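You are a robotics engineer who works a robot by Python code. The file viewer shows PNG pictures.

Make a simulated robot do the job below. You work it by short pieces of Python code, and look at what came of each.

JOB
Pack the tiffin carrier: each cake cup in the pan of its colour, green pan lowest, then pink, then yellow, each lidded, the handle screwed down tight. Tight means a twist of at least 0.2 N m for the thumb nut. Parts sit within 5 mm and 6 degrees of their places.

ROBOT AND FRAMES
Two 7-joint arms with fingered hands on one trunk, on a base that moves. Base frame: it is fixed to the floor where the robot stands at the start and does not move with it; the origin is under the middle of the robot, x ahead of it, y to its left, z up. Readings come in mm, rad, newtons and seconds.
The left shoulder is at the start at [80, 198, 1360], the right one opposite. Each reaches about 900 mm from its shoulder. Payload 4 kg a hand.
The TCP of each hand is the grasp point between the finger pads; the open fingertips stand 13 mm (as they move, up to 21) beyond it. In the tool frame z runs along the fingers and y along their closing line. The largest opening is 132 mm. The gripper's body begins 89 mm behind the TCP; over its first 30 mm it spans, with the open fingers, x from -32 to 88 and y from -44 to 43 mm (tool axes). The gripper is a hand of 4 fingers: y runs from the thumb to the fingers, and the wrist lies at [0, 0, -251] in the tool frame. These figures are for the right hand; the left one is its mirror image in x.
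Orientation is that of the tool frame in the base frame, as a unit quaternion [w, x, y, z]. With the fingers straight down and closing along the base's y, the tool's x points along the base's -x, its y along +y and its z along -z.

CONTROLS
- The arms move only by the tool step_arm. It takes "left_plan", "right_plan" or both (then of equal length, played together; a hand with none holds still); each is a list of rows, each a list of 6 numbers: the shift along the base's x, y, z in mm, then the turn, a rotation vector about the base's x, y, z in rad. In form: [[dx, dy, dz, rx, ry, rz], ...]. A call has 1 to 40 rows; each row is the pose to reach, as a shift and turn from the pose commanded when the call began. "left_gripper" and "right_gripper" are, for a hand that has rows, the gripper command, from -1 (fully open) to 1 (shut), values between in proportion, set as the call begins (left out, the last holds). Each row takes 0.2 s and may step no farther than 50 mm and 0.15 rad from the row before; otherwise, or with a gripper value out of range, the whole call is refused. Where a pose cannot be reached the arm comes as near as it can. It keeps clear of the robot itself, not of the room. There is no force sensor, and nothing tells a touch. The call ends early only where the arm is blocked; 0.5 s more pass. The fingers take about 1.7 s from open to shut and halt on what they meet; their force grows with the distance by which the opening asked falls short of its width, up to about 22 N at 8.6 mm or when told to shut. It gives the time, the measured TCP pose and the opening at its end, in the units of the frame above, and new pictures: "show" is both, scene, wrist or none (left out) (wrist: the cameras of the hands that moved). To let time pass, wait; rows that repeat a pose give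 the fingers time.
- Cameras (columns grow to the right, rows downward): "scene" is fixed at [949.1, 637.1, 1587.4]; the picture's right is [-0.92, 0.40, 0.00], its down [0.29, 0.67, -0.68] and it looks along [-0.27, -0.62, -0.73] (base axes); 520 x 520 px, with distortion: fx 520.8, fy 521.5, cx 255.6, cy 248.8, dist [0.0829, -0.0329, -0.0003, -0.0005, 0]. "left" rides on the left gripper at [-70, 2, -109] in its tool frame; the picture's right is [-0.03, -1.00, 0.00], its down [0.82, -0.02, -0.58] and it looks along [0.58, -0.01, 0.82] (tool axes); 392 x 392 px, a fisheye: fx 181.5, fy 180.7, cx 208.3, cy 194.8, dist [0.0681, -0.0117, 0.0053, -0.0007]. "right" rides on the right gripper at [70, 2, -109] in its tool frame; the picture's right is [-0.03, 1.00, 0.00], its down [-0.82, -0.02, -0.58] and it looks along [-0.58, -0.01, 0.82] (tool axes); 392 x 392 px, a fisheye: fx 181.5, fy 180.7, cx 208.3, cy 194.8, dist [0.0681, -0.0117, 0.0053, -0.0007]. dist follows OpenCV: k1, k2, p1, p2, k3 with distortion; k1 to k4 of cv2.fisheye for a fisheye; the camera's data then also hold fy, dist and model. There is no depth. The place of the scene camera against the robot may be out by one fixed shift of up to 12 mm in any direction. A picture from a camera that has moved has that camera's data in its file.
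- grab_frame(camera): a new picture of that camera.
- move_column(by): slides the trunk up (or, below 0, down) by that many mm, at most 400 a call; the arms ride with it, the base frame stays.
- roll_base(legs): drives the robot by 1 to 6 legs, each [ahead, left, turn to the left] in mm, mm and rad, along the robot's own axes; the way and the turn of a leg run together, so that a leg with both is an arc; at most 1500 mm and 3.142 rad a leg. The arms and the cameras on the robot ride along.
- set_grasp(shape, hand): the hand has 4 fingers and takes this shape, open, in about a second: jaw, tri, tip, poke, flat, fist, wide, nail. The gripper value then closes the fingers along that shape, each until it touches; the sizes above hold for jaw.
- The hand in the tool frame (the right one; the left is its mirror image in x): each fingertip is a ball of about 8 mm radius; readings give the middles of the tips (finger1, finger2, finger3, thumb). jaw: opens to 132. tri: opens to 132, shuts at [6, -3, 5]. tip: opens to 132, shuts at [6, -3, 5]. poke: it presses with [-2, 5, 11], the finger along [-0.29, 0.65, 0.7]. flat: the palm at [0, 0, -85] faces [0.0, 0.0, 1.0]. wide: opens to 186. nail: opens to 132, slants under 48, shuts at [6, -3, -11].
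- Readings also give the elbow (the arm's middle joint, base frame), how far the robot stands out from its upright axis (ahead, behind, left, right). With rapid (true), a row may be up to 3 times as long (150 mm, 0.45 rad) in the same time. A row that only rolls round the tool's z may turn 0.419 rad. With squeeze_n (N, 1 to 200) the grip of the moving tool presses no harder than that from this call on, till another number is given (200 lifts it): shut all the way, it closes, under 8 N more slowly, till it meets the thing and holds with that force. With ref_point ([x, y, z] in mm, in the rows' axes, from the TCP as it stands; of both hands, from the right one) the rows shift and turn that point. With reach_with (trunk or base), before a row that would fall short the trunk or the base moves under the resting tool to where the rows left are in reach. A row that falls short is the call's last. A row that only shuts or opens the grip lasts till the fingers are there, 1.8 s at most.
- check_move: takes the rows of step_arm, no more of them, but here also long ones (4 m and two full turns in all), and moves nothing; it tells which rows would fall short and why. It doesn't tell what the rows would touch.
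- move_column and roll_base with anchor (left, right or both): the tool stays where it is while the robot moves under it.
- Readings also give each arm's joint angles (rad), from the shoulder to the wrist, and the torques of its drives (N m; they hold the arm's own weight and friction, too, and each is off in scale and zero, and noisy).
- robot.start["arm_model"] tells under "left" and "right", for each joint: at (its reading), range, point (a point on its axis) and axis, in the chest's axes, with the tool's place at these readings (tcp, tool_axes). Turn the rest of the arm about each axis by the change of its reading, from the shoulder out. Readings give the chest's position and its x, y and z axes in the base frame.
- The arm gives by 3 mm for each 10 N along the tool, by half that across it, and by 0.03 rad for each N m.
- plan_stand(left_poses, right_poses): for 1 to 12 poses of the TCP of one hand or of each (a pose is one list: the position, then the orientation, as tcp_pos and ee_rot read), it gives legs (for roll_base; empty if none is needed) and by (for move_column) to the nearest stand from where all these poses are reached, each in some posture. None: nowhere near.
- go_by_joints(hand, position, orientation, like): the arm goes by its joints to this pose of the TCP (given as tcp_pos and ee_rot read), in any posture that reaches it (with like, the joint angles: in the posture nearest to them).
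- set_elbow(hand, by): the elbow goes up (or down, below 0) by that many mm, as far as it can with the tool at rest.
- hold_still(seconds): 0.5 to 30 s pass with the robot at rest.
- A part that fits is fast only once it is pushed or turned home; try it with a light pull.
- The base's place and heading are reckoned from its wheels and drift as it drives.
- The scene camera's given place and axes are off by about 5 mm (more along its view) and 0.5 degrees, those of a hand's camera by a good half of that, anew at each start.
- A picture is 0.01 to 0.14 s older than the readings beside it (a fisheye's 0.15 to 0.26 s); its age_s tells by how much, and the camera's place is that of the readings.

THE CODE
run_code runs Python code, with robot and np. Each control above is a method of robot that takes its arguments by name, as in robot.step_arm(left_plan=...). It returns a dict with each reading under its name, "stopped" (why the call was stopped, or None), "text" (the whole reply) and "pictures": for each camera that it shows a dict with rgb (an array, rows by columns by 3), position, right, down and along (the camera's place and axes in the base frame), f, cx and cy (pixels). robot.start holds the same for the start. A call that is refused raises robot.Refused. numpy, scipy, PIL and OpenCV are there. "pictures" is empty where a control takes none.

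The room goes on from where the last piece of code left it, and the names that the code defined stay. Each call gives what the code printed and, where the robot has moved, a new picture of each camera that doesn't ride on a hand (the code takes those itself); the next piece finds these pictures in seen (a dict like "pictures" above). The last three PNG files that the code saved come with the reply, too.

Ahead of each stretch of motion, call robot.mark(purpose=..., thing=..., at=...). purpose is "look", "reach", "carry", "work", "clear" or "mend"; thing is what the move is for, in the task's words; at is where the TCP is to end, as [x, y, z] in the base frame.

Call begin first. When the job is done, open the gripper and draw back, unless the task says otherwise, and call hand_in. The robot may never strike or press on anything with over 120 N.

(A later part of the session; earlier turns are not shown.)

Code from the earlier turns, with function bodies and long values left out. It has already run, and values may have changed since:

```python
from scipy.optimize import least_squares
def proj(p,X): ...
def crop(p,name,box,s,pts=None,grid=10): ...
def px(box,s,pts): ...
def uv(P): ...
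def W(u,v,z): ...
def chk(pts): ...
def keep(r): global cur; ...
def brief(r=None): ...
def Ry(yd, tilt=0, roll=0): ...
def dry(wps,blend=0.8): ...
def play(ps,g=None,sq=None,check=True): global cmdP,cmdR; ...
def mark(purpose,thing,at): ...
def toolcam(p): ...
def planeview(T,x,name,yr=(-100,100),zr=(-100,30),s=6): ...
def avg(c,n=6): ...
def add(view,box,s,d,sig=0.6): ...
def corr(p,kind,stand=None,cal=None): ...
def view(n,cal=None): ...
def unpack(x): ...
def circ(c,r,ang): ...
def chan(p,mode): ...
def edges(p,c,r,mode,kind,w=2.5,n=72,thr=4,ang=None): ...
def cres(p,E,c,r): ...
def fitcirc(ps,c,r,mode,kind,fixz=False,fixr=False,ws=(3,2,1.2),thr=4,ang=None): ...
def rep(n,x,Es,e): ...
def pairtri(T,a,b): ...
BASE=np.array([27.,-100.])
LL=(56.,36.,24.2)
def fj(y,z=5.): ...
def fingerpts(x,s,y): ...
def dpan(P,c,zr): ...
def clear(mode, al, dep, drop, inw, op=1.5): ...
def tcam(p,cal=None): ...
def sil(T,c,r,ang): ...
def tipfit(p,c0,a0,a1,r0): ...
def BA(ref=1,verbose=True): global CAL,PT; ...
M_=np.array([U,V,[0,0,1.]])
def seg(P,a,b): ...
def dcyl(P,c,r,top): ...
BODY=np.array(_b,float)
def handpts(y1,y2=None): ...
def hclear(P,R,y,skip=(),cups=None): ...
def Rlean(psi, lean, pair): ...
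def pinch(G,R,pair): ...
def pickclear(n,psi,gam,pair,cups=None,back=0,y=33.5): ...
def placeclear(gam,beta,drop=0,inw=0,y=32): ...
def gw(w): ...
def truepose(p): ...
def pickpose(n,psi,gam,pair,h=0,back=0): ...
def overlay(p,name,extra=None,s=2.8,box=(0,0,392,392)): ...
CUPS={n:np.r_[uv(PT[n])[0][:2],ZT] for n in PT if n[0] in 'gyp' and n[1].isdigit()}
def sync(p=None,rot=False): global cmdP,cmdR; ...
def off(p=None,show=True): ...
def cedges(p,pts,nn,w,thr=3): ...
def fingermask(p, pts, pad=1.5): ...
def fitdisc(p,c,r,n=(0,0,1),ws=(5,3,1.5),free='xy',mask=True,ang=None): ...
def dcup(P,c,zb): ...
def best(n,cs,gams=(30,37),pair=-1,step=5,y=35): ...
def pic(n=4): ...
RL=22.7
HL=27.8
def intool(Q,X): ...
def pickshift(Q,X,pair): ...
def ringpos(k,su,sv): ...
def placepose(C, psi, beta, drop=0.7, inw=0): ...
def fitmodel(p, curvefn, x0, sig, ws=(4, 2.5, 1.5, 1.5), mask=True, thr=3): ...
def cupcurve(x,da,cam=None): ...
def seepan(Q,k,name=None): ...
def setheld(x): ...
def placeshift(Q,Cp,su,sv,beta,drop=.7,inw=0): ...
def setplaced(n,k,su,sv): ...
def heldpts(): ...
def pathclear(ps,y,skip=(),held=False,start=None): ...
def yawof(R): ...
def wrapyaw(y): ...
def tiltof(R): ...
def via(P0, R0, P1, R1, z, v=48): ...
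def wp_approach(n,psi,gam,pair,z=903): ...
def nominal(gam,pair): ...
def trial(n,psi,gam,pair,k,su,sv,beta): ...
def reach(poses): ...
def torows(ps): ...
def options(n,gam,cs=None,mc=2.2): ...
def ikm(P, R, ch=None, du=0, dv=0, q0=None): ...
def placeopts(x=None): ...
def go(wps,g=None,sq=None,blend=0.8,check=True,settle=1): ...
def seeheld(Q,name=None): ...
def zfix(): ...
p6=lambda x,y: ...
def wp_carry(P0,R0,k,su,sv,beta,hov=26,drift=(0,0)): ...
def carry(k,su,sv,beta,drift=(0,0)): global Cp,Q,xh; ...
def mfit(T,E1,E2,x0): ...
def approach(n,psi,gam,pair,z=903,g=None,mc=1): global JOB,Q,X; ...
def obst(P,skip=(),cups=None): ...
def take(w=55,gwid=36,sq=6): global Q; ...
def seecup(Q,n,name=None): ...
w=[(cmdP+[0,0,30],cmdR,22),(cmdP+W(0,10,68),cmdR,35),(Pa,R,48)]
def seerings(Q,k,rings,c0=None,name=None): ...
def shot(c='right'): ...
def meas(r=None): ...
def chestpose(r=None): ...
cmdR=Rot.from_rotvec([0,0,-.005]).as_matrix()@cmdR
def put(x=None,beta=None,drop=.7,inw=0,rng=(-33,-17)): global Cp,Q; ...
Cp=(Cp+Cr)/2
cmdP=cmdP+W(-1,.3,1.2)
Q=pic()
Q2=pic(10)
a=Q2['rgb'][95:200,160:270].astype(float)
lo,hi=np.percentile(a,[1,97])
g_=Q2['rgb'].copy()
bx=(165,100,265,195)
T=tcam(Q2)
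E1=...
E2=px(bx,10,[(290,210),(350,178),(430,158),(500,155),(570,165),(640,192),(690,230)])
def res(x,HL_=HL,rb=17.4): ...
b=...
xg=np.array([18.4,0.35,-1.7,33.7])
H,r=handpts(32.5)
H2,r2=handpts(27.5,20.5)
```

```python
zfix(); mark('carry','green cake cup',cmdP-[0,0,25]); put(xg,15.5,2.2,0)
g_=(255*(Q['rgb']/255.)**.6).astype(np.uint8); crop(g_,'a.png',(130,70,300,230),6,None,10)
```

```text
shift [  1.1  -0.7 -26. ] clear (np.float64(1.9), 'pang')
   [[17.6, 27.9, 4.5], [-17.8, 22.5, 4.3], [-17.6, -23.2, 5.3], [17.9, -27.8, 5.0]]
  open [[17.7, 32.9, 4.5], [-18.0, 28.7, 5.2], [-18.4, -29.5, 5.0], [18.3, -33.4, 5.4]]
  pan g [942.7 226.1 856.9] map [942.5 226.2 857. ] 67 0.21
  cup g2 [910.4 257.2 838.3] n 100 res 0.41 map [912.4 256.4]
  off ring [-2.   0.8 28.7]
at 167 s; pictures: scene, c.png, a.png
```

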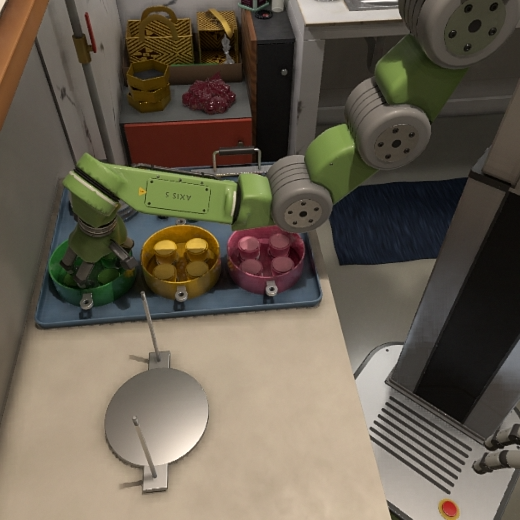

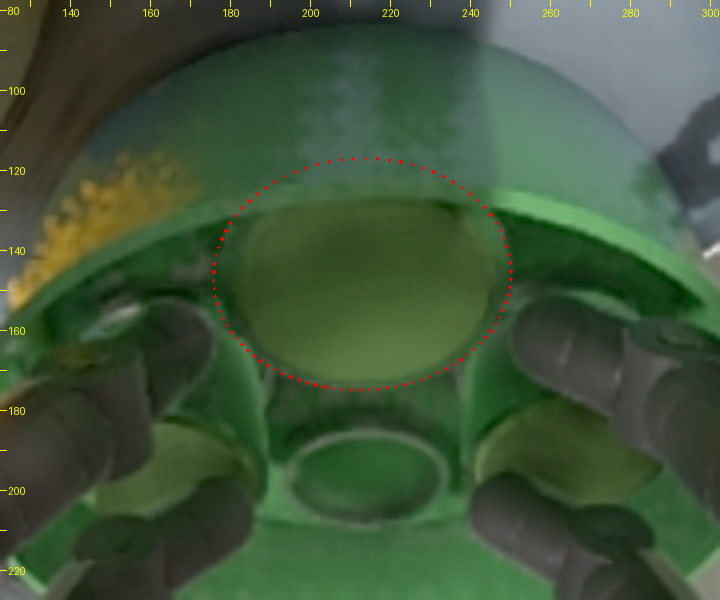

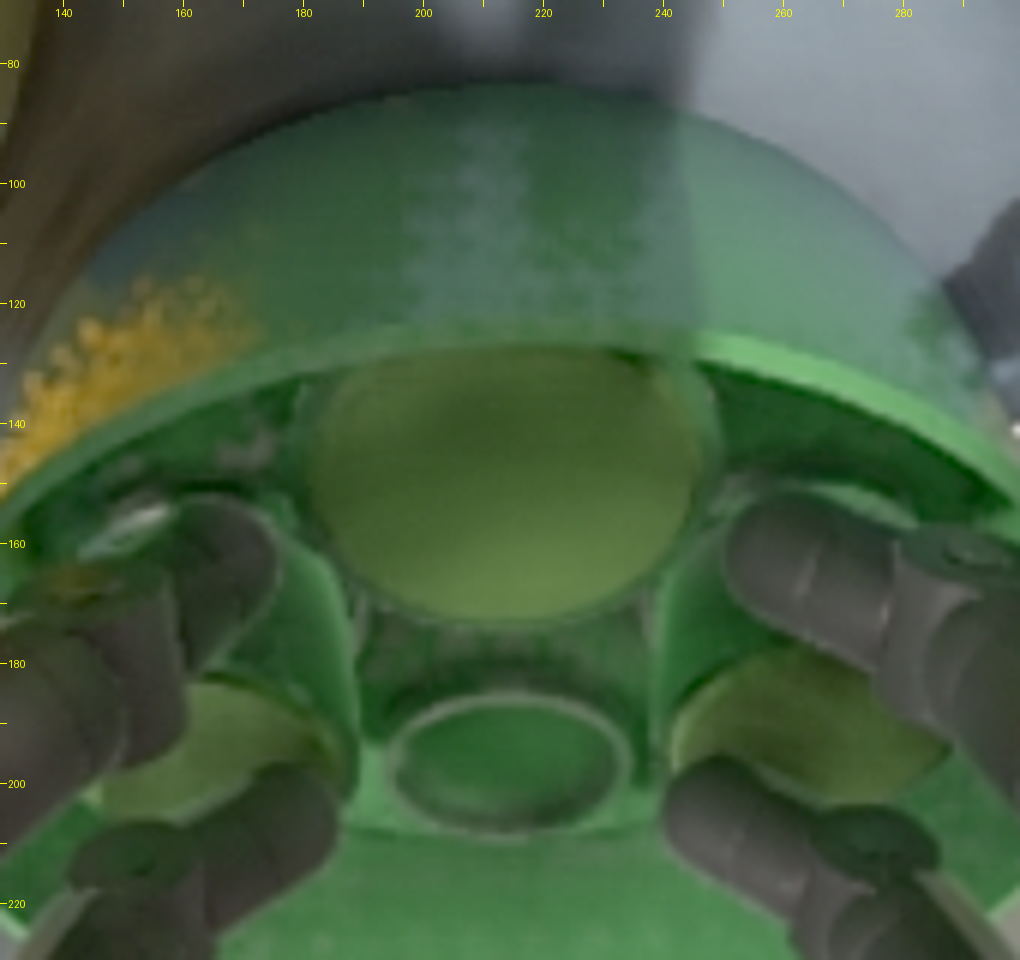

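```python
brief()
print(CUPS['g4'],best('g4',None,(36,38),1))
for psi,gam in ((-35,38),(-45,38),(-55,38),(-25,38)):
    trial('g4',psi,gam,1,'g',1,-1,23)
    P0,R0=pickpose('g4',psi,gam,1); nominal(gam,1); P,R=placepose(ringpos('g',1,-1),-45,23,2.5)
    print('   ',[(ch,ikm(P0,R0,ch),ikm(P,R,ch),ikm(P+[0,0,64],R,ch)) for ch in (1317,1295,1275,1255)], uv(P-R@[0,0,251])[0].round(0))
```

```text
t 167.0 stop None uvz [933.  240.1 847.8] yaw -45.0 zax [ 0.22 -0.22 -0.95] w 47.6 chest 1317.6 q [0.77 0.34 0.23 1.29 2.25 2.   1.69]
[757.58  75.66 806.8 ] [(36, [(-120, 14.5), (-90, 10.3), (-35, 4.1), (40, 14.5), (55, 14.5), (105, 13.7), (170, 4.5)]), (38, [(-120, 14.5), (-90, 10.2), (-35, 4.4), (40, 12.9), (55, 11.5), (65, 10.9), (95, 12.2), (170, 4.8)])]
g4 -35 38 1 | right hand would fall short: row 5, 9, 12 (row 5: joint 4, 6 at its end (1 is at the shoulder); short by 10.0 mm and 0.122 rad; the last pose is in re | rows 28 13 | pick 4.1 appr (5.1, 'g1', 0) carry [(1.0, 'g1', 12), (3.9, 'g1', 12)] open (np.float64(1.0), 'g1')
    [(1317, '0.16 j4', 'X4 j5', '0.42 j5'), (1295, '0.07 j4', '0.23 j5', '0.45 j6'), (1275, '0.00 j4', '0.33 j5', '0.40 j6'), (1255, 'X13 j6', '0.41 j5', '0.35 j6')] [1000.  168. 1092.]
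g4 -45 38 1 | right hand would fall short: row 5, 9, 12 (row 5: joint 4, 6 at its end (1 is at the shoulder); short by 4.0 mm and 0.035 rad; the last pose is in rea | rows 27 13 | pick -0.1 appr (4.9, 'g1', 0) carry [(1.0, 'g1', 12), (3.9, 'g1', 12)] open (np.float64(1.0), 'g1')
    [(1317, '0.17 j4', 'X4 j5', '0.42 j5'), (1295, '0.09 j4', '0.23 j5', '0.45 j6'), (1275, '0.01 j4', '0.33 j5', '0.40 j6'), (1255, 'X10 j4', '0.41 j5', '0.35 j6')] [1000.  168. 1092.]
g4 -55 38 1 | right hand would fall short: row 8, 11 (row 8: joint 4, 6 at its end (1 is at the shoulder); short by 16.0 mm and 0.0 rad; the last pose is in reach w | rows 26 13 | pick -3.4 appr (4.9, 'g1', 0) carry [(1.0, 'g1', 12), (3.9, 'g1', 12)] open (np.float64(1.0), 'g1')
    [(1317, '0.19 j6', 'X4 j5', '0.42 j5'), (1295, '0.11 j4', '0.23 j5', '0.45 j6'), (1275, '0.04 j4', '0.33 j5', '0.40 j6'), (1255, 'X4 j4', '0.41 j5', '0.35 j6')] [1000.  168. 1092.]
g4 -25 38 1 | right hand would fall short: row 5, 9, 10, 12 (row 5: joint 4, 6 at its end (1 is at the shoulder); short by 14.0 mm and 0.209 rad; the last pose is i | rows 30 13 | pick -0.2 appr (4.9, 'g1', 0) carry [(1.0, 'g1', 12), (2.7, 'eary', 0)] open (np.float64(1.0), 'g1')
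    [(1317, '0.15 j4', 'X4 j5', '0.42 j5'), (1295, '0.07 j4', '0.23 j5', '0.45 j6'), (1275, '0.00 j4', '0.33 j5', '0.40 j6'), (1255, 'X13 j6', '0.41 j5', '0.35 j6')] [1000.  168. 1092.]
at 167 s; pictures: scene
```

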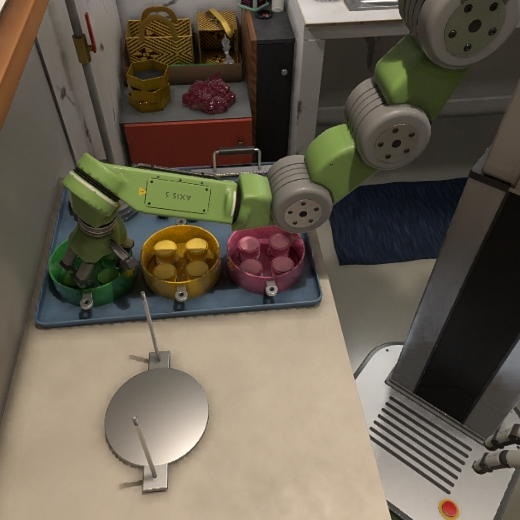

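```python
for psi in (-150,-120,-105,-90,-75,-35,40,55):
    gam=38; P0,R0=pickpose('g4',psi,gam,1)
    print(psi,pickclear('g4',psi,gam,1,None,0,35.5),[(ch,ikm(P0,R0,ch),ikm(P0+[0,0,30],R0,ch),ikm(P0+[0,0,75],R0,ch)) for ch in (1350,1317,1298)])
nominal(38,1)
for b in (21,23,25):
    P,R=placepose(ringpos('g',1,-1),-45,b,2.5); print(b,[(ch,ikm(P,R,ch)) for ch in (1317,1310,1305,1300,1295)],uv(P-R@[0,0,251])[0].round(0),hclear(P,R,32.5,('g4',)))
```

```text
-150 (np.float64(-0.6), 'eary') [(1350, 'X52 j5', 'X39 j5', 'X20 j5'), (1317, 'X38 j5', 'X25 j5', 'X6 j5'), (1298, 'X30 j5', 'X17 j5', '0.01 j5')]
-120 (np.float64(14.5), 'floor') [(1350, 'X5 j5', '0.06 j5', '0.15 j5'), (1317, '0.07 j5', '0.15 j5', '0.15 j5'), (1298, '0.14 j5', '0.15 j5', '0.15 j5')]
-105 (np.float64(10.6), 'nuts') [(1350, '0.16 j5', '0.20 j5', '0.20 j5'), (1317, '0.20 j5', '0.20 j5', '0.20 j5'), (1298, '0.20 j5', '0.20 j5', '0.21 j6')]
-90 (np.float64(9.9), 'nuts') [(1350, '0.26 j5', '0.26 j5', '0.24 j6'), (1317, '0.26 j5', '0.26 j6', '0.16 j6'), (1298, '0.27 j6', '0.22 j6', '0.12 j6')]
-75 (np.float64(1.3), 'eary') [(1350, '0.33 j6', '0.26 j6', '0.14 j6'), (1317, '0.25 j6', '0.18 j6', '0.03 j4'), (1298, '0.21 j6', '0.12 j4', 'X4 j6')]
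-35 (np.float64(4.1), 'eary') [(1350, '0.29 j6', '0.17 j4', '0.00 j4'), (1317, '0.16 j4', '0.04 j4', 'X23 j4'), (1298, '0.09 j4', 'X2 j4', 'X38 j4')]
40 (np.float64(12.8), 'pany') [(1350, '0.32 j6', '0.32 j6', '0.29 j6'), (1317, '0.32 j6', '0.30 j6', '0.23 j6'), (1298, '0.31 j6', '0.28 j6', '0.18 j6')]
55 (np.float64(11.5), 'pany') [(1350, '0.45 j6', '0.45 j6', '0.42 j6'), (1317, '0.45 j6', '0.44 j6', '0.34 j6'), (1298, '0.45 j6', '0.41 j6', '0.29 j6')]
21 [(1317, 'X11 j5'), (1310, 'X9 j5'), (1305, 'X8 j5'), (1300, 'X6 j5'), (1295, 'X5 j5')] [1007.  161. 1090.] (np.float64(0.8), 'wall')
23 [(1317, 'X4 j5'), (1310, 'X2 j5'), (1305, 'X1 j5'), (1300, '0.19 j5'), (1295, '0.23 j5')] [1000.  168. 1092.] (np.float64(2.8), 'g1')
25 [(1317, '0.22 j5'), (1310, '0.26 j5'), (1305, '0.28 j5'), (1300, '0.30 j5'), (1295, '0.32 j5')] [ 993.  175. 1094.] (np.float64(1.8), 'g1')
at 167 s; pictures: none, as the robot has not moved
```

```python
for psi,gam,b in ((-108,38,24.5),(-112,38,24),(-115,38,25)): trial('g4',psi,gam,1,'g',1,-1,b)
```

```text
g4 -108 38 1 | every row is in reach | rows 19 17 | pick 11.2 appr (5.1, 'g1', 0) carry [(0.3, 'g1', 16), (3.0, 'g1', 16)] open (np.float64(0.3), 'g1')
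g4 -112 38 1 | every row is in reach | rows 19 17 | pick 12.1 appr (4.8, 'g1', 0) carry [(0.5, 'g1', 16), (3.4, 'g1', 16)] open (np.float64(0.5), 'g1')
g4 -115 38 1 | every row is in reach | rows 18 17 | pick 13.1 appr (5.1, 'g1', 0) carry [(0.0, 'g1', 16), (3.1, 'g1', 16)] open (np.float64(0.0), 'g1')
at 167 s; pictures: scene
```

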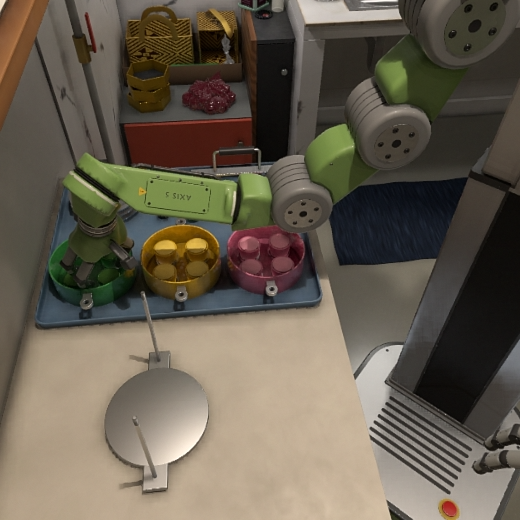

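```python
trial('g4',-110,39,1,'g',1,-1,24)
approach('g4',-110,39,1)
```

```text
g4 -110 39 1 | right hand would fall short: row 11 (row 11: the arm is stretched; short by 14.0 mm and 0.0 rad; the last pose is in reach with the trunk moved by -50 | rows 19 17 | pick 11.6 appr (4.9, 'g1', 0) carry [(1.1, 'g1', 16), (4.0, 'g1', 16)] open (np.float64(1.1), 'g1')
  path [(4.9, 'g1', 0), (9.1, 'g4', 18), (10.9, 'g1', 0)]
t 171.2 stop None uvz [765.2  86.6 865.2] yaw 70.0 zax [ 0.21  0.6  -0.78] w 48.8 chest 1310.9 q [ 1.64  0.11  0.58  1.07  2.63  2.73 -1.43]
  true-cmd uvz [ 1.3 -2.6  1.2] mrad [5. 4. 6.] reading-cmd [ 2.  -2.2  0.7]
  cup g4 [759.8  75.4 832.3] n 123 res 0.26 map [757.6  75.7]
  shift [  1.    2.3 -23.5]
at 171 s; pictures: scene, a.png
```

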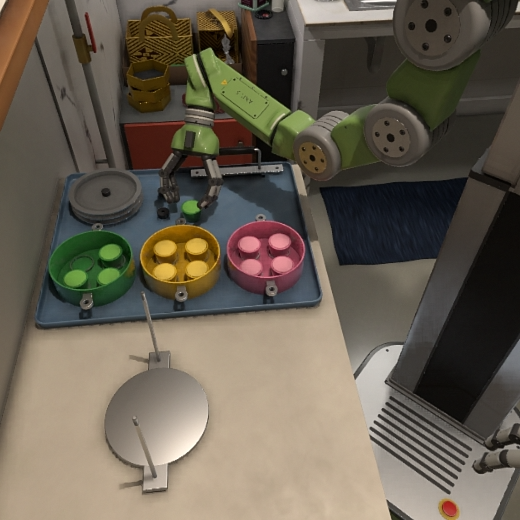

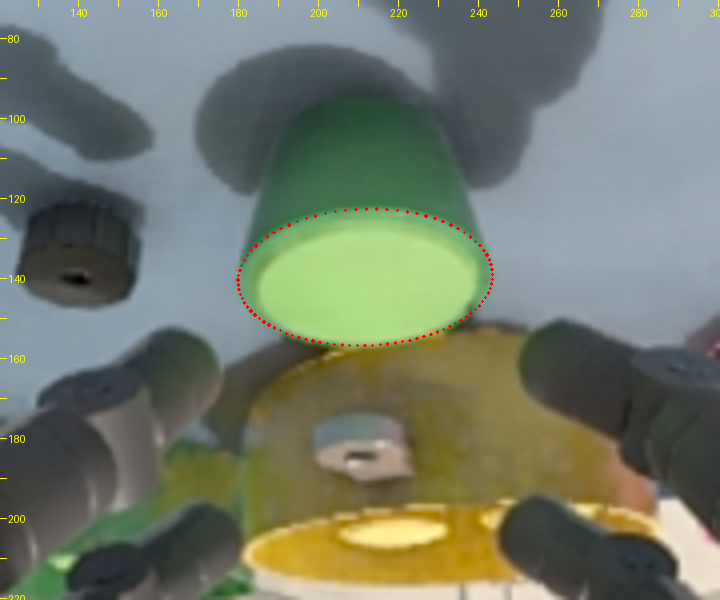

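```python
take()
P,R=placepose(ringpos('g',1,-1),-45,24,2.5); print([(ch,ikm(P,R,ch)) for ch in (1311,1300,1290)])
w,_=wp_carry(cmdP,cmdR,'g',1,-1,24); dry(w+[(P,R,10)])
Q=pic(); xh=seeheld(Q,'b.png')
```

```text
dz seen -23.5 by command -20.0
  cup g4 [757.5  74.2 834.6] n 115 res 0.3 map [757.6  75.7]
  in tool [17.2  1.1 -3.1] nominal [14.5  0.   1.1] [[17.9, 35.6, 5.2], [-18.1, 35.2, 4.6], [-18.4, -35.0, 4.7], [18.1, -36.0, 5.1]]
Traceback (most recent call last):
  File "code117", line 2, in <module>
    take()
    ~~~~^^
  File "code92", line 9, in take
    assert np.linalg.norm(t-HELD['c'])<4
           ^^^^^^^^^^^^^^^^^^^^^^^^^^^^^
AssertionError
at 172 s; pictures: scene, a.png
```

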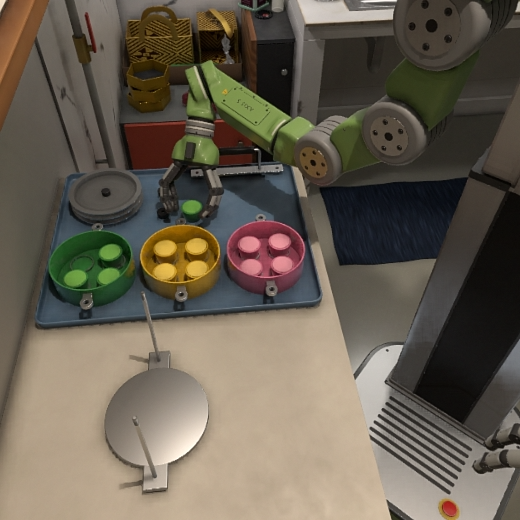

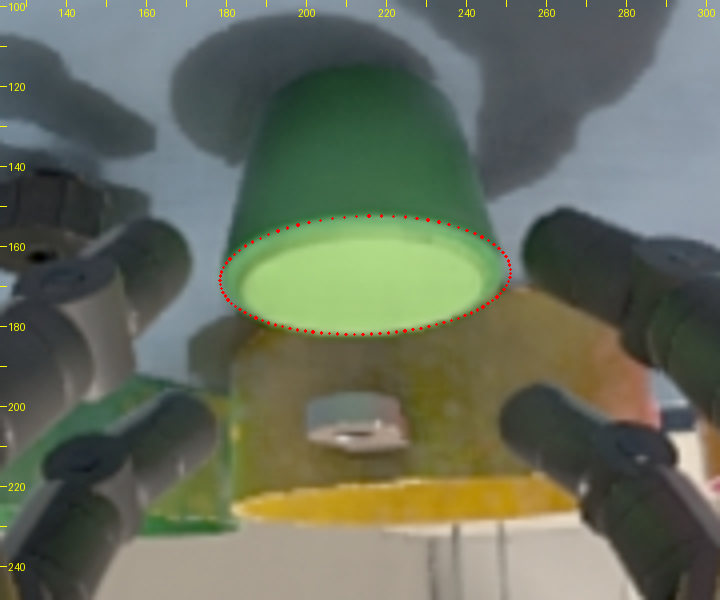

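```python
Q=pic(8); off(Q); T=tcam(Q)
for x0 in ([14.5,0,1.1,39],[17,1,-3,39]):
    x,k,e,cv=fitmodel(T,cupcurve,x0,[4,2,4,.5]); print(x.round(1),k,e)
g_=(255*(Q['rgb']/255.)**.7).astype(np.uint8); crop(g_,'a.png',(165,100,265,195),10,cv,5)
P,R=truepose(Q); print('lip in map',uv(P+R@x[:3])[0].round(1),'by command',uv(cmdP+cmdR@x[:3])[0].round(1))
```

```text
true-cmd uvz [1.4 0.  0.3] mrad [4. 5. 4.] reading-cmd [0.8 1.5 0.2]
[16.2  0.5 -0.7 38.4] 75 0.19
[18.1  1.2 -4.7 39.4] 76 0.32
lip in map [756.8  72.6 835.4] by command [755.3  72.6 835.1]
at 172 s; pictures: a.png
```

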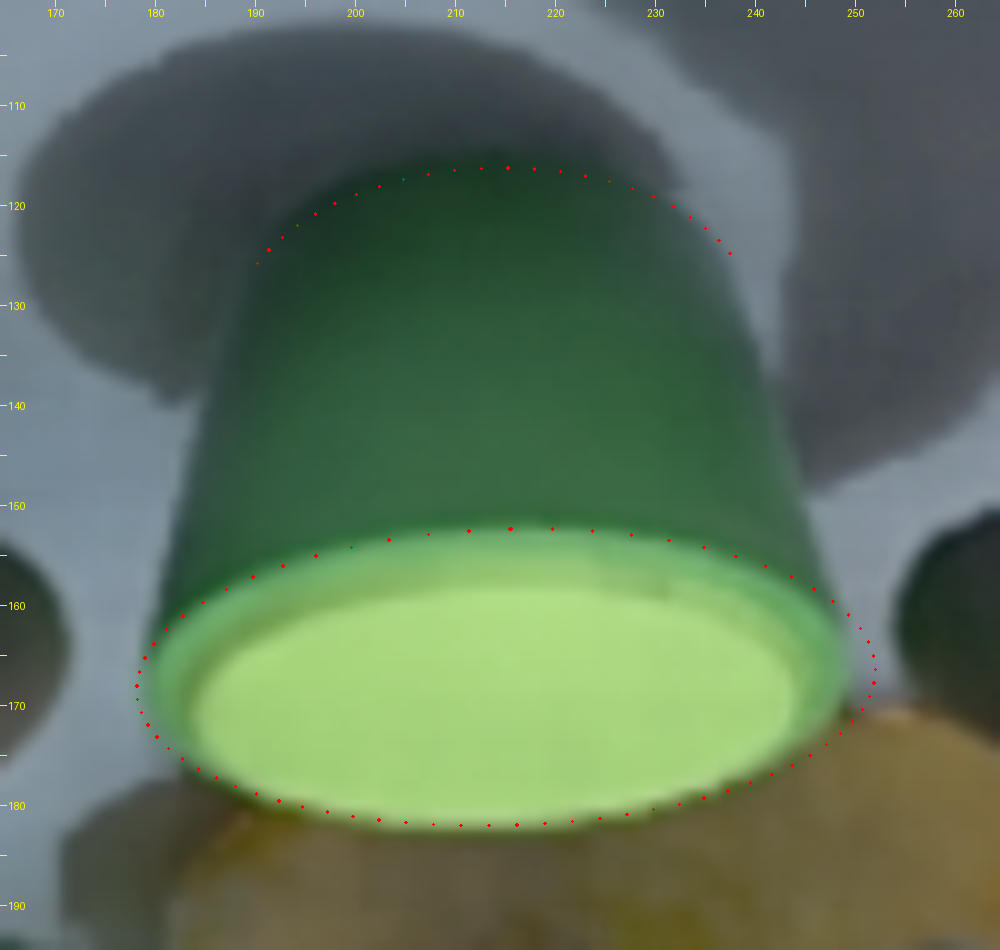

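```python
d=W(np.cos(np.radians(-110)),np.sin(np.radians(-110)),0)*1.8+cmdR[:,1]*.4
play([(cmdP+d,cmdR)]*2,gw(36),6,False); print(cur['right_fingertips'])
tp=np.array(cur['right_fingertips'])
if tp[1,1]-tp[2,1]>55: keep(robot.hold_still(seconds=0.5)); print(cur['right_fingertips'])
nominal(39,1); Q=pic(); xh=seeheld(Q,'b.png')
P,R=placepose(ringpos('g',1,-1),-45,24,2.5); print([(ch,ikm(P,R,ch)) for ch in (1311,1300,1290)],cur['chest position'])
w,_=wp_carry(cmdP,cmdR,'g',1,-1,24); dry(w); dry(w+[(P,R,10)])
```

```text
[[17.6, 27.6, 5.5], [-19.2, 25.8, 5.1], [-17.7, -25.5, 5.6], [17.5, -28.3, 5.6]]
  held [13.   0.4 -0.  38. ] was [14.5  0.   1.1] 39.0 56 0.18
[(1311, 'X3 j5'), (1300, '0.19 j5'), (1290, '0.26 j5')] [297.2, 274.9, 1310.9]
14 every row is in reach
17 every row is in reach
at 173 s; pictures: scene, b.png
```

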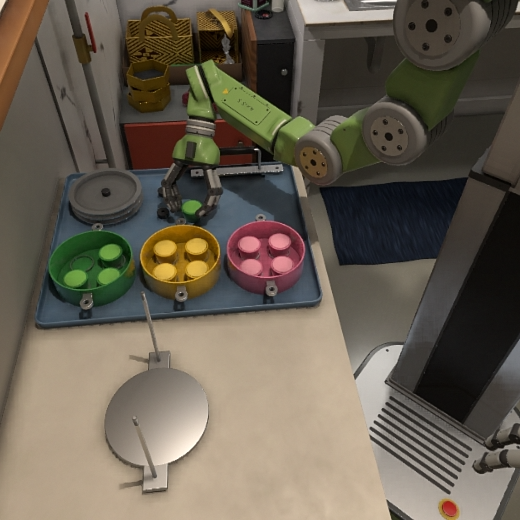

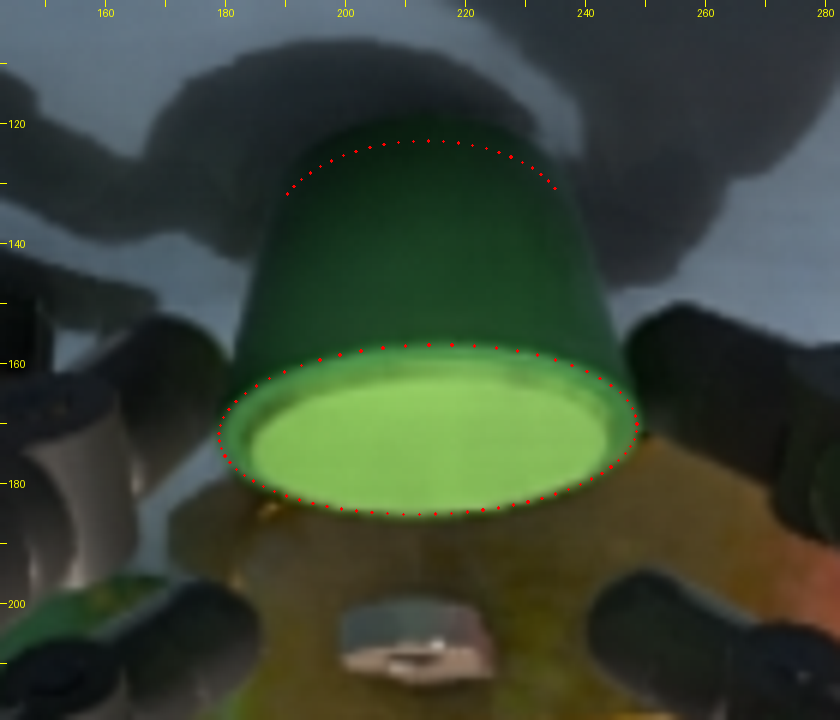

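```python
nominal(39,1); carry('g',1,-1,24); placeopts()
g_=(255*(Q['rgb']/255.)**.6).astype(np.uint8); crop(g_,'a.png',(150,80,280,220),7,proj(tcam(Q),cupcurve(xh,0)),10)
```

```text
path [(8.0, 'wall', 12), (8.0, 'wall', 13), (8.0, 'wall', 13)]
t 176.8 stop None uvz [957.4 219.6 872. ] yaw 135.2 zax [-0.19  0.18 -0.96] w 36.5 chest 1311.2 q [ 0.98  1.11 -0.02  0.35  2.61  2.04 -1.64]
   [[17.6, 27.6, 5.5], [-17.3, 21.0, 3.7], [-17.9, -21.0, 4.1], [18.1, -26.8, 4.8]]
  true-cmd uvz [ 2.6  2.8 -1.7] mrad [0. 5. 4.] reading-cmd [ 1.4  1.9 -2.2]
  held [13.6  0.2 -0.  34.1] was [14.5  0.   1.1] 39.0 55 0.35
  pan g [942.3 226.2 857.6] map [942.5 226.2 857. ] 44 0.27
  beta 18 [(1, 0.0, 0.0), (2.5, 0.6, 1.5)]
  beta 20 [(1, 1.3, -0.9), (2.5, 1.9, 0.6)]
  beta 22 [(1, 2.5, -1.7), (2.5, 3.0, -0.2)]
  beta 24 [(1, 3.7, -2.7), (2.5, 4.0, -1.2)]
at 177 s; pictures: scene, b.png, a.png
```

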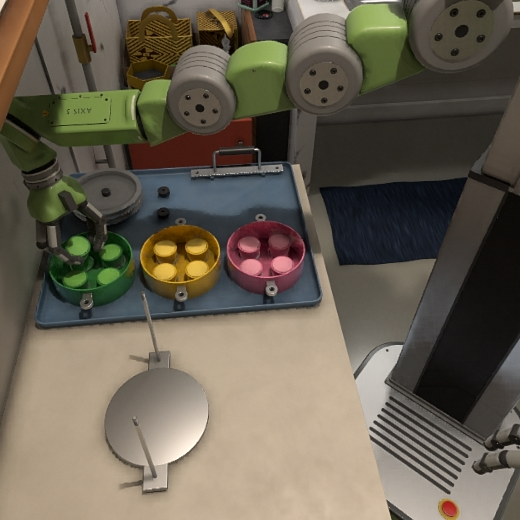

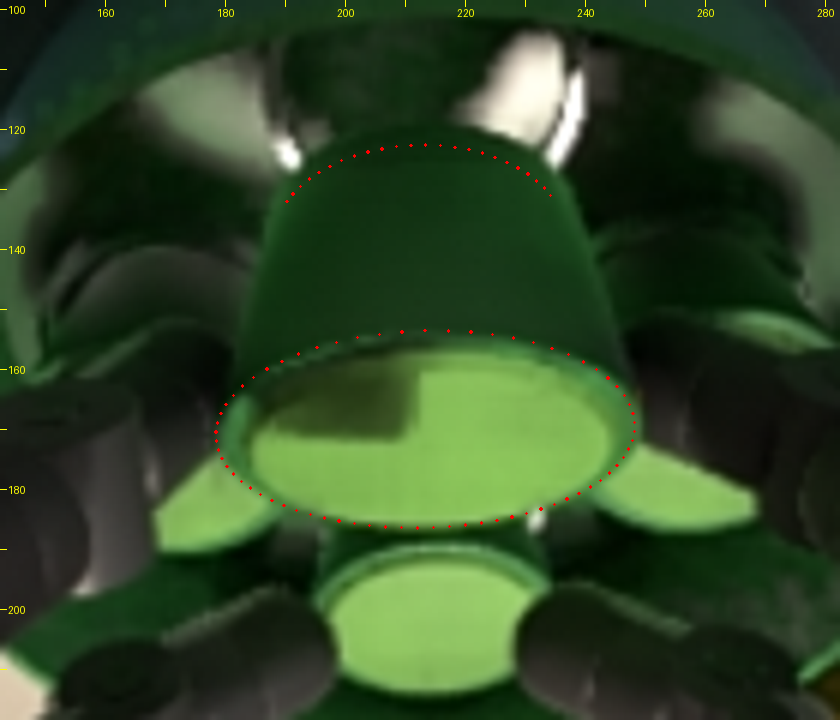

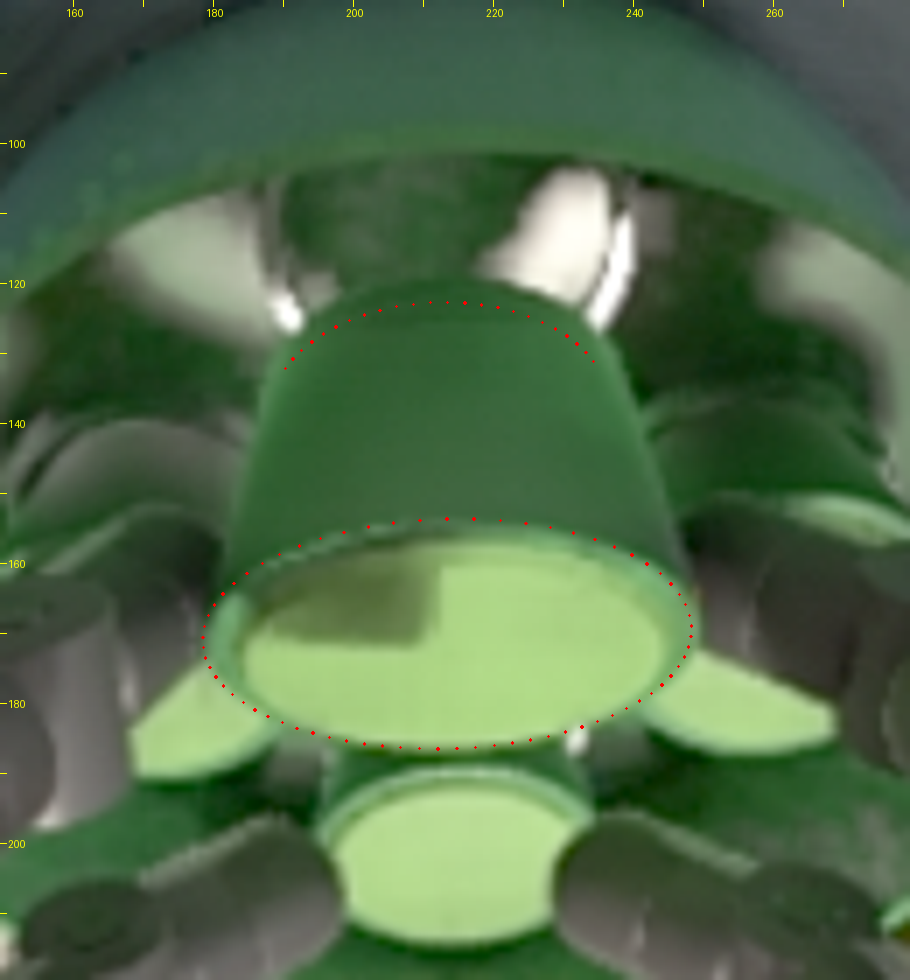

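```python
xg=np.array([13.8,0.2,0.2,35.5]); setheld(xg); H,r=handpts(32.5); zfix()
for beta in (20,21,22,23):
    o=[]
    for drop,inw in ((2,0),(3,0),(3,.7)):
        P,R=placepose(ringpos('g',1,-1),-45,beta,drop,inw); D=obst((H@R.T+P)@M_.T,('g4',))
        o.append((drop,inw,round(float((D['pang']-r).min()),1),round(float(min((D[m]-r).min() for m in CUPS if m!='g4')),1)))
    P,R=placeshift(Q,Cp,1,-1,beta,3,0)
    print(beta,o,uv(P-cmdP)[0].round(1),ikm(P,R),uv(P-R@[0,0,251])[0].round(0)); dry([(P+[0,0,10],R,12),(P,R,8)],.4)
```

```text
20 [(2, 0, 1.5, 1.2), (3, 0, 1.8, 2.2), (3, 0.7, 2.3, 2.2)] [ -0.7  -4.6 -24. ] X4 j5 [1001.  163. 1092.]
3 right hand would fall short: row 2, 3 (row 2: the arm is stretched; short by 6.0 mm and 0.0 rad; the last pose is in reach with the trunk moved by -50.0 mm; with reach_with the robot looks for a place from which the rows are in reach)
21 [(2, 0, 2.1, 0.8), (3, 0, 2.4, 1.8), (3, 0.7, 2.8, 1.8)] [ -1.2  -4.2 -24.1] 0.18 j5 [ 997.  166. 1093.]
3 every row is in reach
22 [(2, 0, 2.8, 0.3), (3, 0, 2.9, 1.3), (3, 0.7, 3.4, 1.3)] [ -1.6  -3.7 -24.2] 0.24 j5 [ 994.  169. 1094.]
3 every row is in reach
23 [(2, 0, 3.3, -0.2), (3, 0, 3.5, 0.8), (3, 0.7, 3.9, 0.8)] [ -2.   -3.3 -24.4] 0.28 j5 [ 990.  173. 1095.]
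3 every row is in reach
at 177 s; pictures: scene
```

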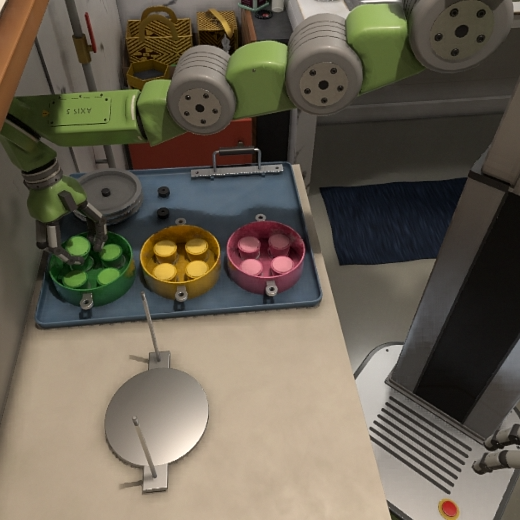

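```python
mark('carry','green cake cup',cmdP-[0,0,24]); put(xg,21.5,3,0.2)
g_=(255*(Q['rgb']/255.)**.6).astype(np.uint8); crop(g_,'a.png',(130,70,300,230),6,None,10); brief()
```

```text
shift [ -1.5  -3.8 -24.2] clear (np.float64(1.5), 'g1')
   [[17.6, 28.3, 6.6], [-17.3, 21.0, 3.7], [-17.8, -22.8, 3.9], [18.1, -26.8, 4.8]]
  open [[18.0, 32.0, 5.4], [-17.6, 33.3, 5.1], [-17.6, -32.1, 4.9], [18.5, -33.2, 4.8]]
  pan g [944.2 228.6 858.6] map [942.5 226.2 857. ] 68 0.39
  cup g4 [972.9 199.9 839.7] n 67 res 0.41 map [974.5 198.3]
  off ring [-1.6  1.6 28.4]
t 179.3 stop None uvz [956.1 214.1 849.8] yaw 135.0 zax [-0.18  0.17 -0.97] w 49.3 chest 1307.9 q [ 0.99  1.21 -0.15  0.29  2.68  1.89 -1.58]
at 179 s; pictures: scene, c.png, a.png
```

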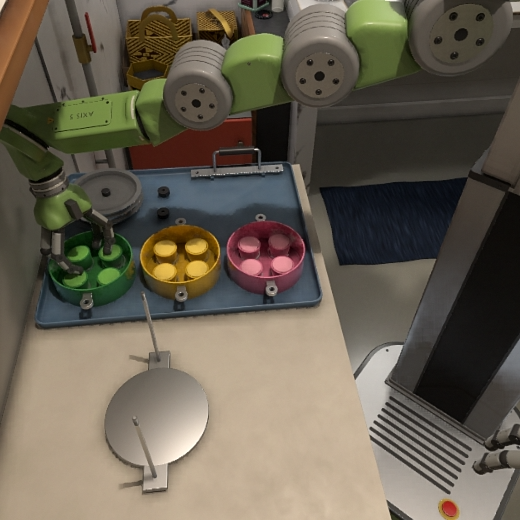

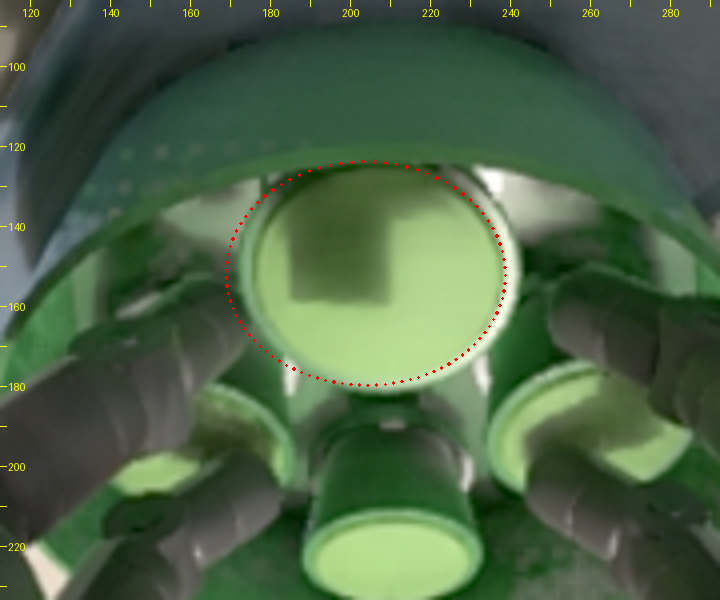

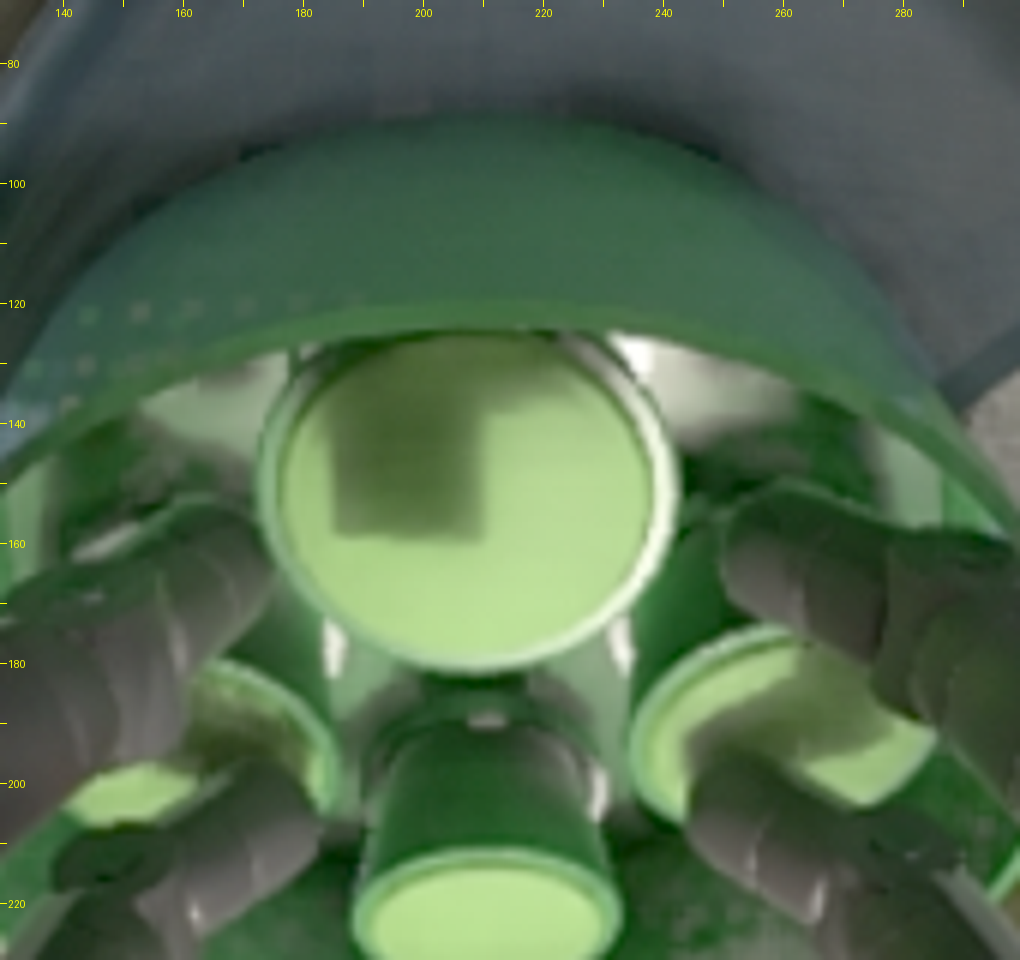

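```python
print(BASE,LL)
for y in (80.5,86,92,101): print(y,fj(y,5.).round(1).tolist() if y<90 else '')
print(BODY.min(0),BODY.max(0))
pts={'gpick':(942.5,226.2,847),'glift':(942.5,226.2,905),'gmid':(925,340,1040),'top':(817,521,1050),'thread':(817,521,1005),'bottom':(817,521,852),'ypick':(778.7,224.7,847),'ylift':(778.7,224.7,950),'ppick':(616.1,227.7,847),'plift':(616.1,227.7,915)}
for k,p in pts.items(): print(k,[(ch,ikm(W(*p),Ry(135),ch)) for ch in (1308,1330,1350,1370)])
for t in (0,10,20):
    print('lid',t,[(ch,ikm(W(939.3,16.2,812),Rlean(160,t,1),ch)) for ch in (1290,1308,1330,1350,1370)])
print(cur['right_fingertips'],robot.start['text'][:1500])
```

```text
[  27. -100.] (56.0, 36.0, 24.2)
code24:9: RuntimeWarning: The iteration is not making good progress, as measured by the 
 improvement from the last ten iterations.
  a=fsolve(lambda a: ch(a)[-1]-[y,z],[.5,.6]); return ch(a)
80.5 [[27.0, -100.0], [52.4, -50.1], [68.8, -18.0], [79.8, 3.5]]
86 [[27.0, -100.0], [54.4, -51.2], [72.1, -19.8], [83.9, 1.3]]
92 
101 
[ -19.  -30. -251.   14.] [ 73.  30. -99.  49.]
gpick [(1308, '0.49 j5'), (1330, '0.43 j5'), (1350, '0.38 j5'), (1370, '0.33 j5')]
glift [(1308, '0.56 j6'), (1330, '0.55 j5'), (1350, '0.53 j5'), (1370, '0.48 j5')]
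gmid [(1308, '0.27 j6'), (1330, '0.32 j6'), (1350, '0.37 j6'), (1370, '0.41 j6')]
top [(1308, '0.16 j3'), (1330, '0.22 j3'), (1350, '0.27 j6'), (1370, '0.31 j6')]
thread [(1308, '0.27 j6'), (1330, '0.33 j6'), (1350, '0.38 j6'), (1370, '0.43 j6')]
bottom [(1308, '0.55 j5'), (1330, '0.55 j5'), (1350, '0.52 j5'), (1370, '0.46 j5')]
ypick [(1308, '0.52 j6'), (1330, '0.56 j5'), (1350, '0.55 j5'), (1370, '0.55 j5')]
ylift [(1308, '0.17 j3'), (1330, '0.25 j6'), (1350, '0.32 j6'), (1370, '0.39 j6')]
ppick [(1308, '0.36 j2'), (1330, '0.43 j6'), (1350, '0.49 j6'), (1370, '0.56 j5')]
plift [(1308, '0.12 j2'), (1330, '0.20 j2'), (1350, '0.27 j2'), (1370, '0.34 j2')]
lid 0 [(1290, '0.26 j5'), (1308, '0.18 j5'), (1330, 'X7 j5'), (1350, 'X14 j5'), (1370, 'X21 j5')]
lid 10 [(1290, '0.27 j5'), (1308, '0.24 j5'), (1330, '0.19 j5'), (1350, '0.15 j5'), (1370, '0.10 j5')]
lid 20 [(1290, '0.20 j5'), (1308, '0.17 j5'), (1330, '0.14 j5'), (1350, '0.10 j5'), (1370, '0.07 j5')]
[[18.0, 32.0, 5.4], [-17.6, 33.3, 5.1], [-17.6, -32.1, 4.9], [18.5, -33.2, 4.8]] time_s: 0.0
left_tcp_pos: [356.2, 155.8, 1009.8]
left_ee_rot: [0.0, 0.0, 1.0, 0.0]
left_gripper_width: 131.4
left_shape: jaw
left_fingertips: [[-17.8, 73.7, 5.7], [17.7, 74.2, 5.2], [17.6, -73.6, 4.7], [-18.4, -73.9, 4.6]]
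left_joint angles: [-0.15, -0.979, 1.623, 1.405, 1.892, 2.812, -2.67]
left_joint torques: [0.23, 3.44, 10.3, 5.6, 0.06, 0.04, 0.03]
left_elbow: [70.2, 199.1, 1155.0]
right_tcp_pos: [444.0, -289.0, 1031.0]
right_ee_rot: [-0.001, 0.0, 1.0, 0.0]
right_gripper_width: 131.7
right_shape: jaw
right_fingertips: [[17.4, 74.4, 5.3], [-18.1, 74.1, 5.1], [-17.2, -73.7, 5.0], [18.6, -74.0, 5.3]]
right_joint angles: [0.244, -0.49, 1.607, 0.944, 1.847, 2.861, 0.031]
right_joint torques: [-0.47, 7.97, 17.29, 6.79, 0.04, -0.06, -0.17]
right_elbow: [165.7, -218.0, 1166.0]
trunk travel left (down, up): [-769.0, 71.0]
robot x, y, heading: [1.3, 2.2, 0.0]
stands out: [492.0, 275.0, 278.0, 371.0]
chest position: [1.4, -0.5, 1358.8]
chest axes: [[1.0, 0.0, -0.0012], [0.0, 1.0, 0.0002], [0.0012, -0.0002, 1.0]]
at 179 s; pictures: none, as the robot has not moved
```

```python
s=-cmdR[:,1]*2.2+W(-.7,.7,0); P1=W(942.5,226.2,886)
mark('clear','green cake cup',P1)
go([(cmdP+s+[0,0,2],None,6),(np.r_[(cmdP+s)[:2],878],None,20),(P1,Ry(135),20)],blend=.5,settle=0)
mark('reach','green pan',W(942.5,226.2,848))
keep(robot.set_grasp(shape='wide',hand='right')); brief(); print(cur['right_fingertips'])
Q=pic(); off(Q); Cp=seepan(Q,'g')
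g_=(255*(Q['rgb']/255.)**.65).astype(np.uint8); crop(g_,'a.png',(0,0,392,392),2.8,None,20)
```

```text
t 181.7 stop None uvz [944.8 229.4 886.7] yaw 135.0 zax [-0. -0. -1.] w 163.3 chest 1309.7 q [ 0.9   0.57  0.34  0.93  2.28  2.32 -1.73]
[[17.5, 101.1, -11.1], [-18.2, 100.4, -12.2], [-18.2, -101.4, -12.2], [17.6, -97.2, -11.3]]
  true-cmd uvz [ 0.   1.1 -1.1] mrad [-1.  0.  2.] reading-cmd [0.4 0.2 0.7]
  pan g [942.9 228.3 856.3] map [942.5 226.2 857. ] 139 0.2
at 182 s; pictures: scene, a.png
```

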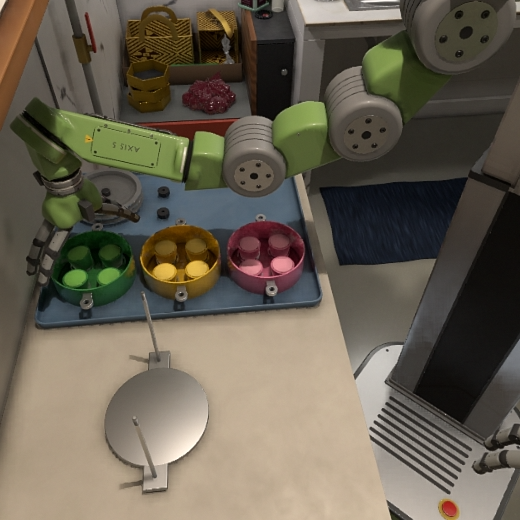

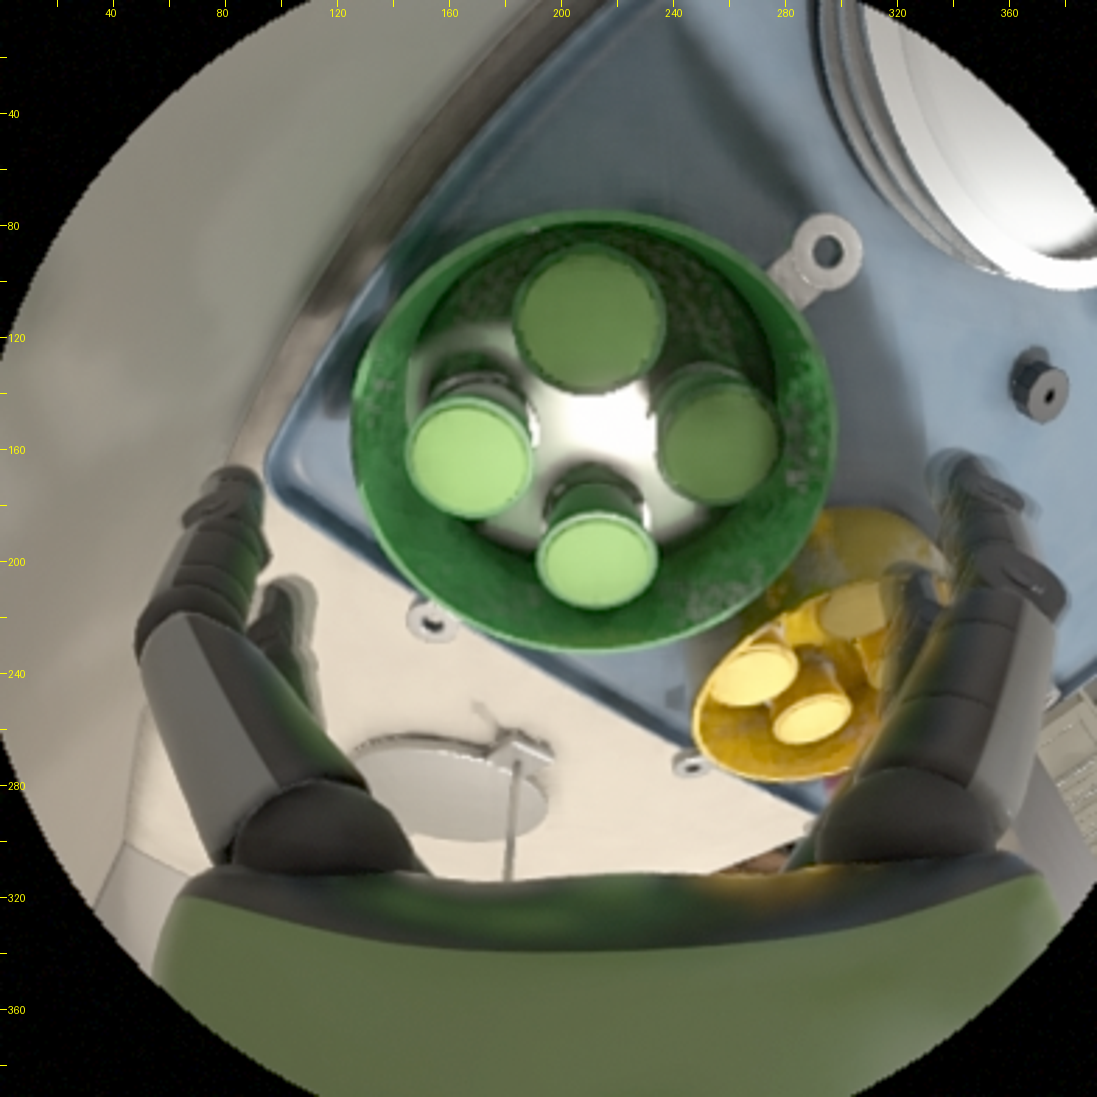

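```python
Q=pic(8); off(Q); Cp=seepan(Q,'g'); T=tcam(Q)
for n,su,sv in (('g1',1,1),('g2',-1,1),('g3',-1,-1),('g4',1,-1)):
    CUPS[n]=uv(Cp+W(30.3*su,30.3*sv,-46.8))[0]; X=seecup(Q,n); print('   off ring',(uv(X)[0]-CUPS[n]).round(1))
g_=(255*(Q['rgb']/255.)**.55).astype(np.uint8)
crop(g_,'a.png',(30,150,170,330),6,None,10); crop(g_,'b.png',(270,140,392,330),6,None,10); crop(Q,'c.png',(265,65,320,120),16,None,5)
```

```text
true-cmd uvz [ 0.   1.1 -1.1] mrad [-1.  0.  2.] reading-cmd [0.4 0.2 0.7]
  pan g [942.8 228.3 856.3] map [942.5 226.2 857. ] 139 0.19
  cup g1 [971.2 259.5 835.2] n 114 res 0.24 map [973.1 258.6]
   off ring [-1.9  0.9 25.7]
  cup g2 [910.5 259.4 837.9] n 109 res 0.12 map [912.5 258.6]
   off ring [-2.   0.9 28.4]
  cup g3 [912.4 197.1 834.9] n 102 res 0.19 map [912.5 198. ]
   off ring [-0.1 -0.9 25.4]
  cup g4 [973.3 198.  837.7] n 127 res 0.17 map [973.1 198. ]
   off ring [ 0.2  0.  28.2]
at 182 s; pictures: a.png, b.png, c.png
```

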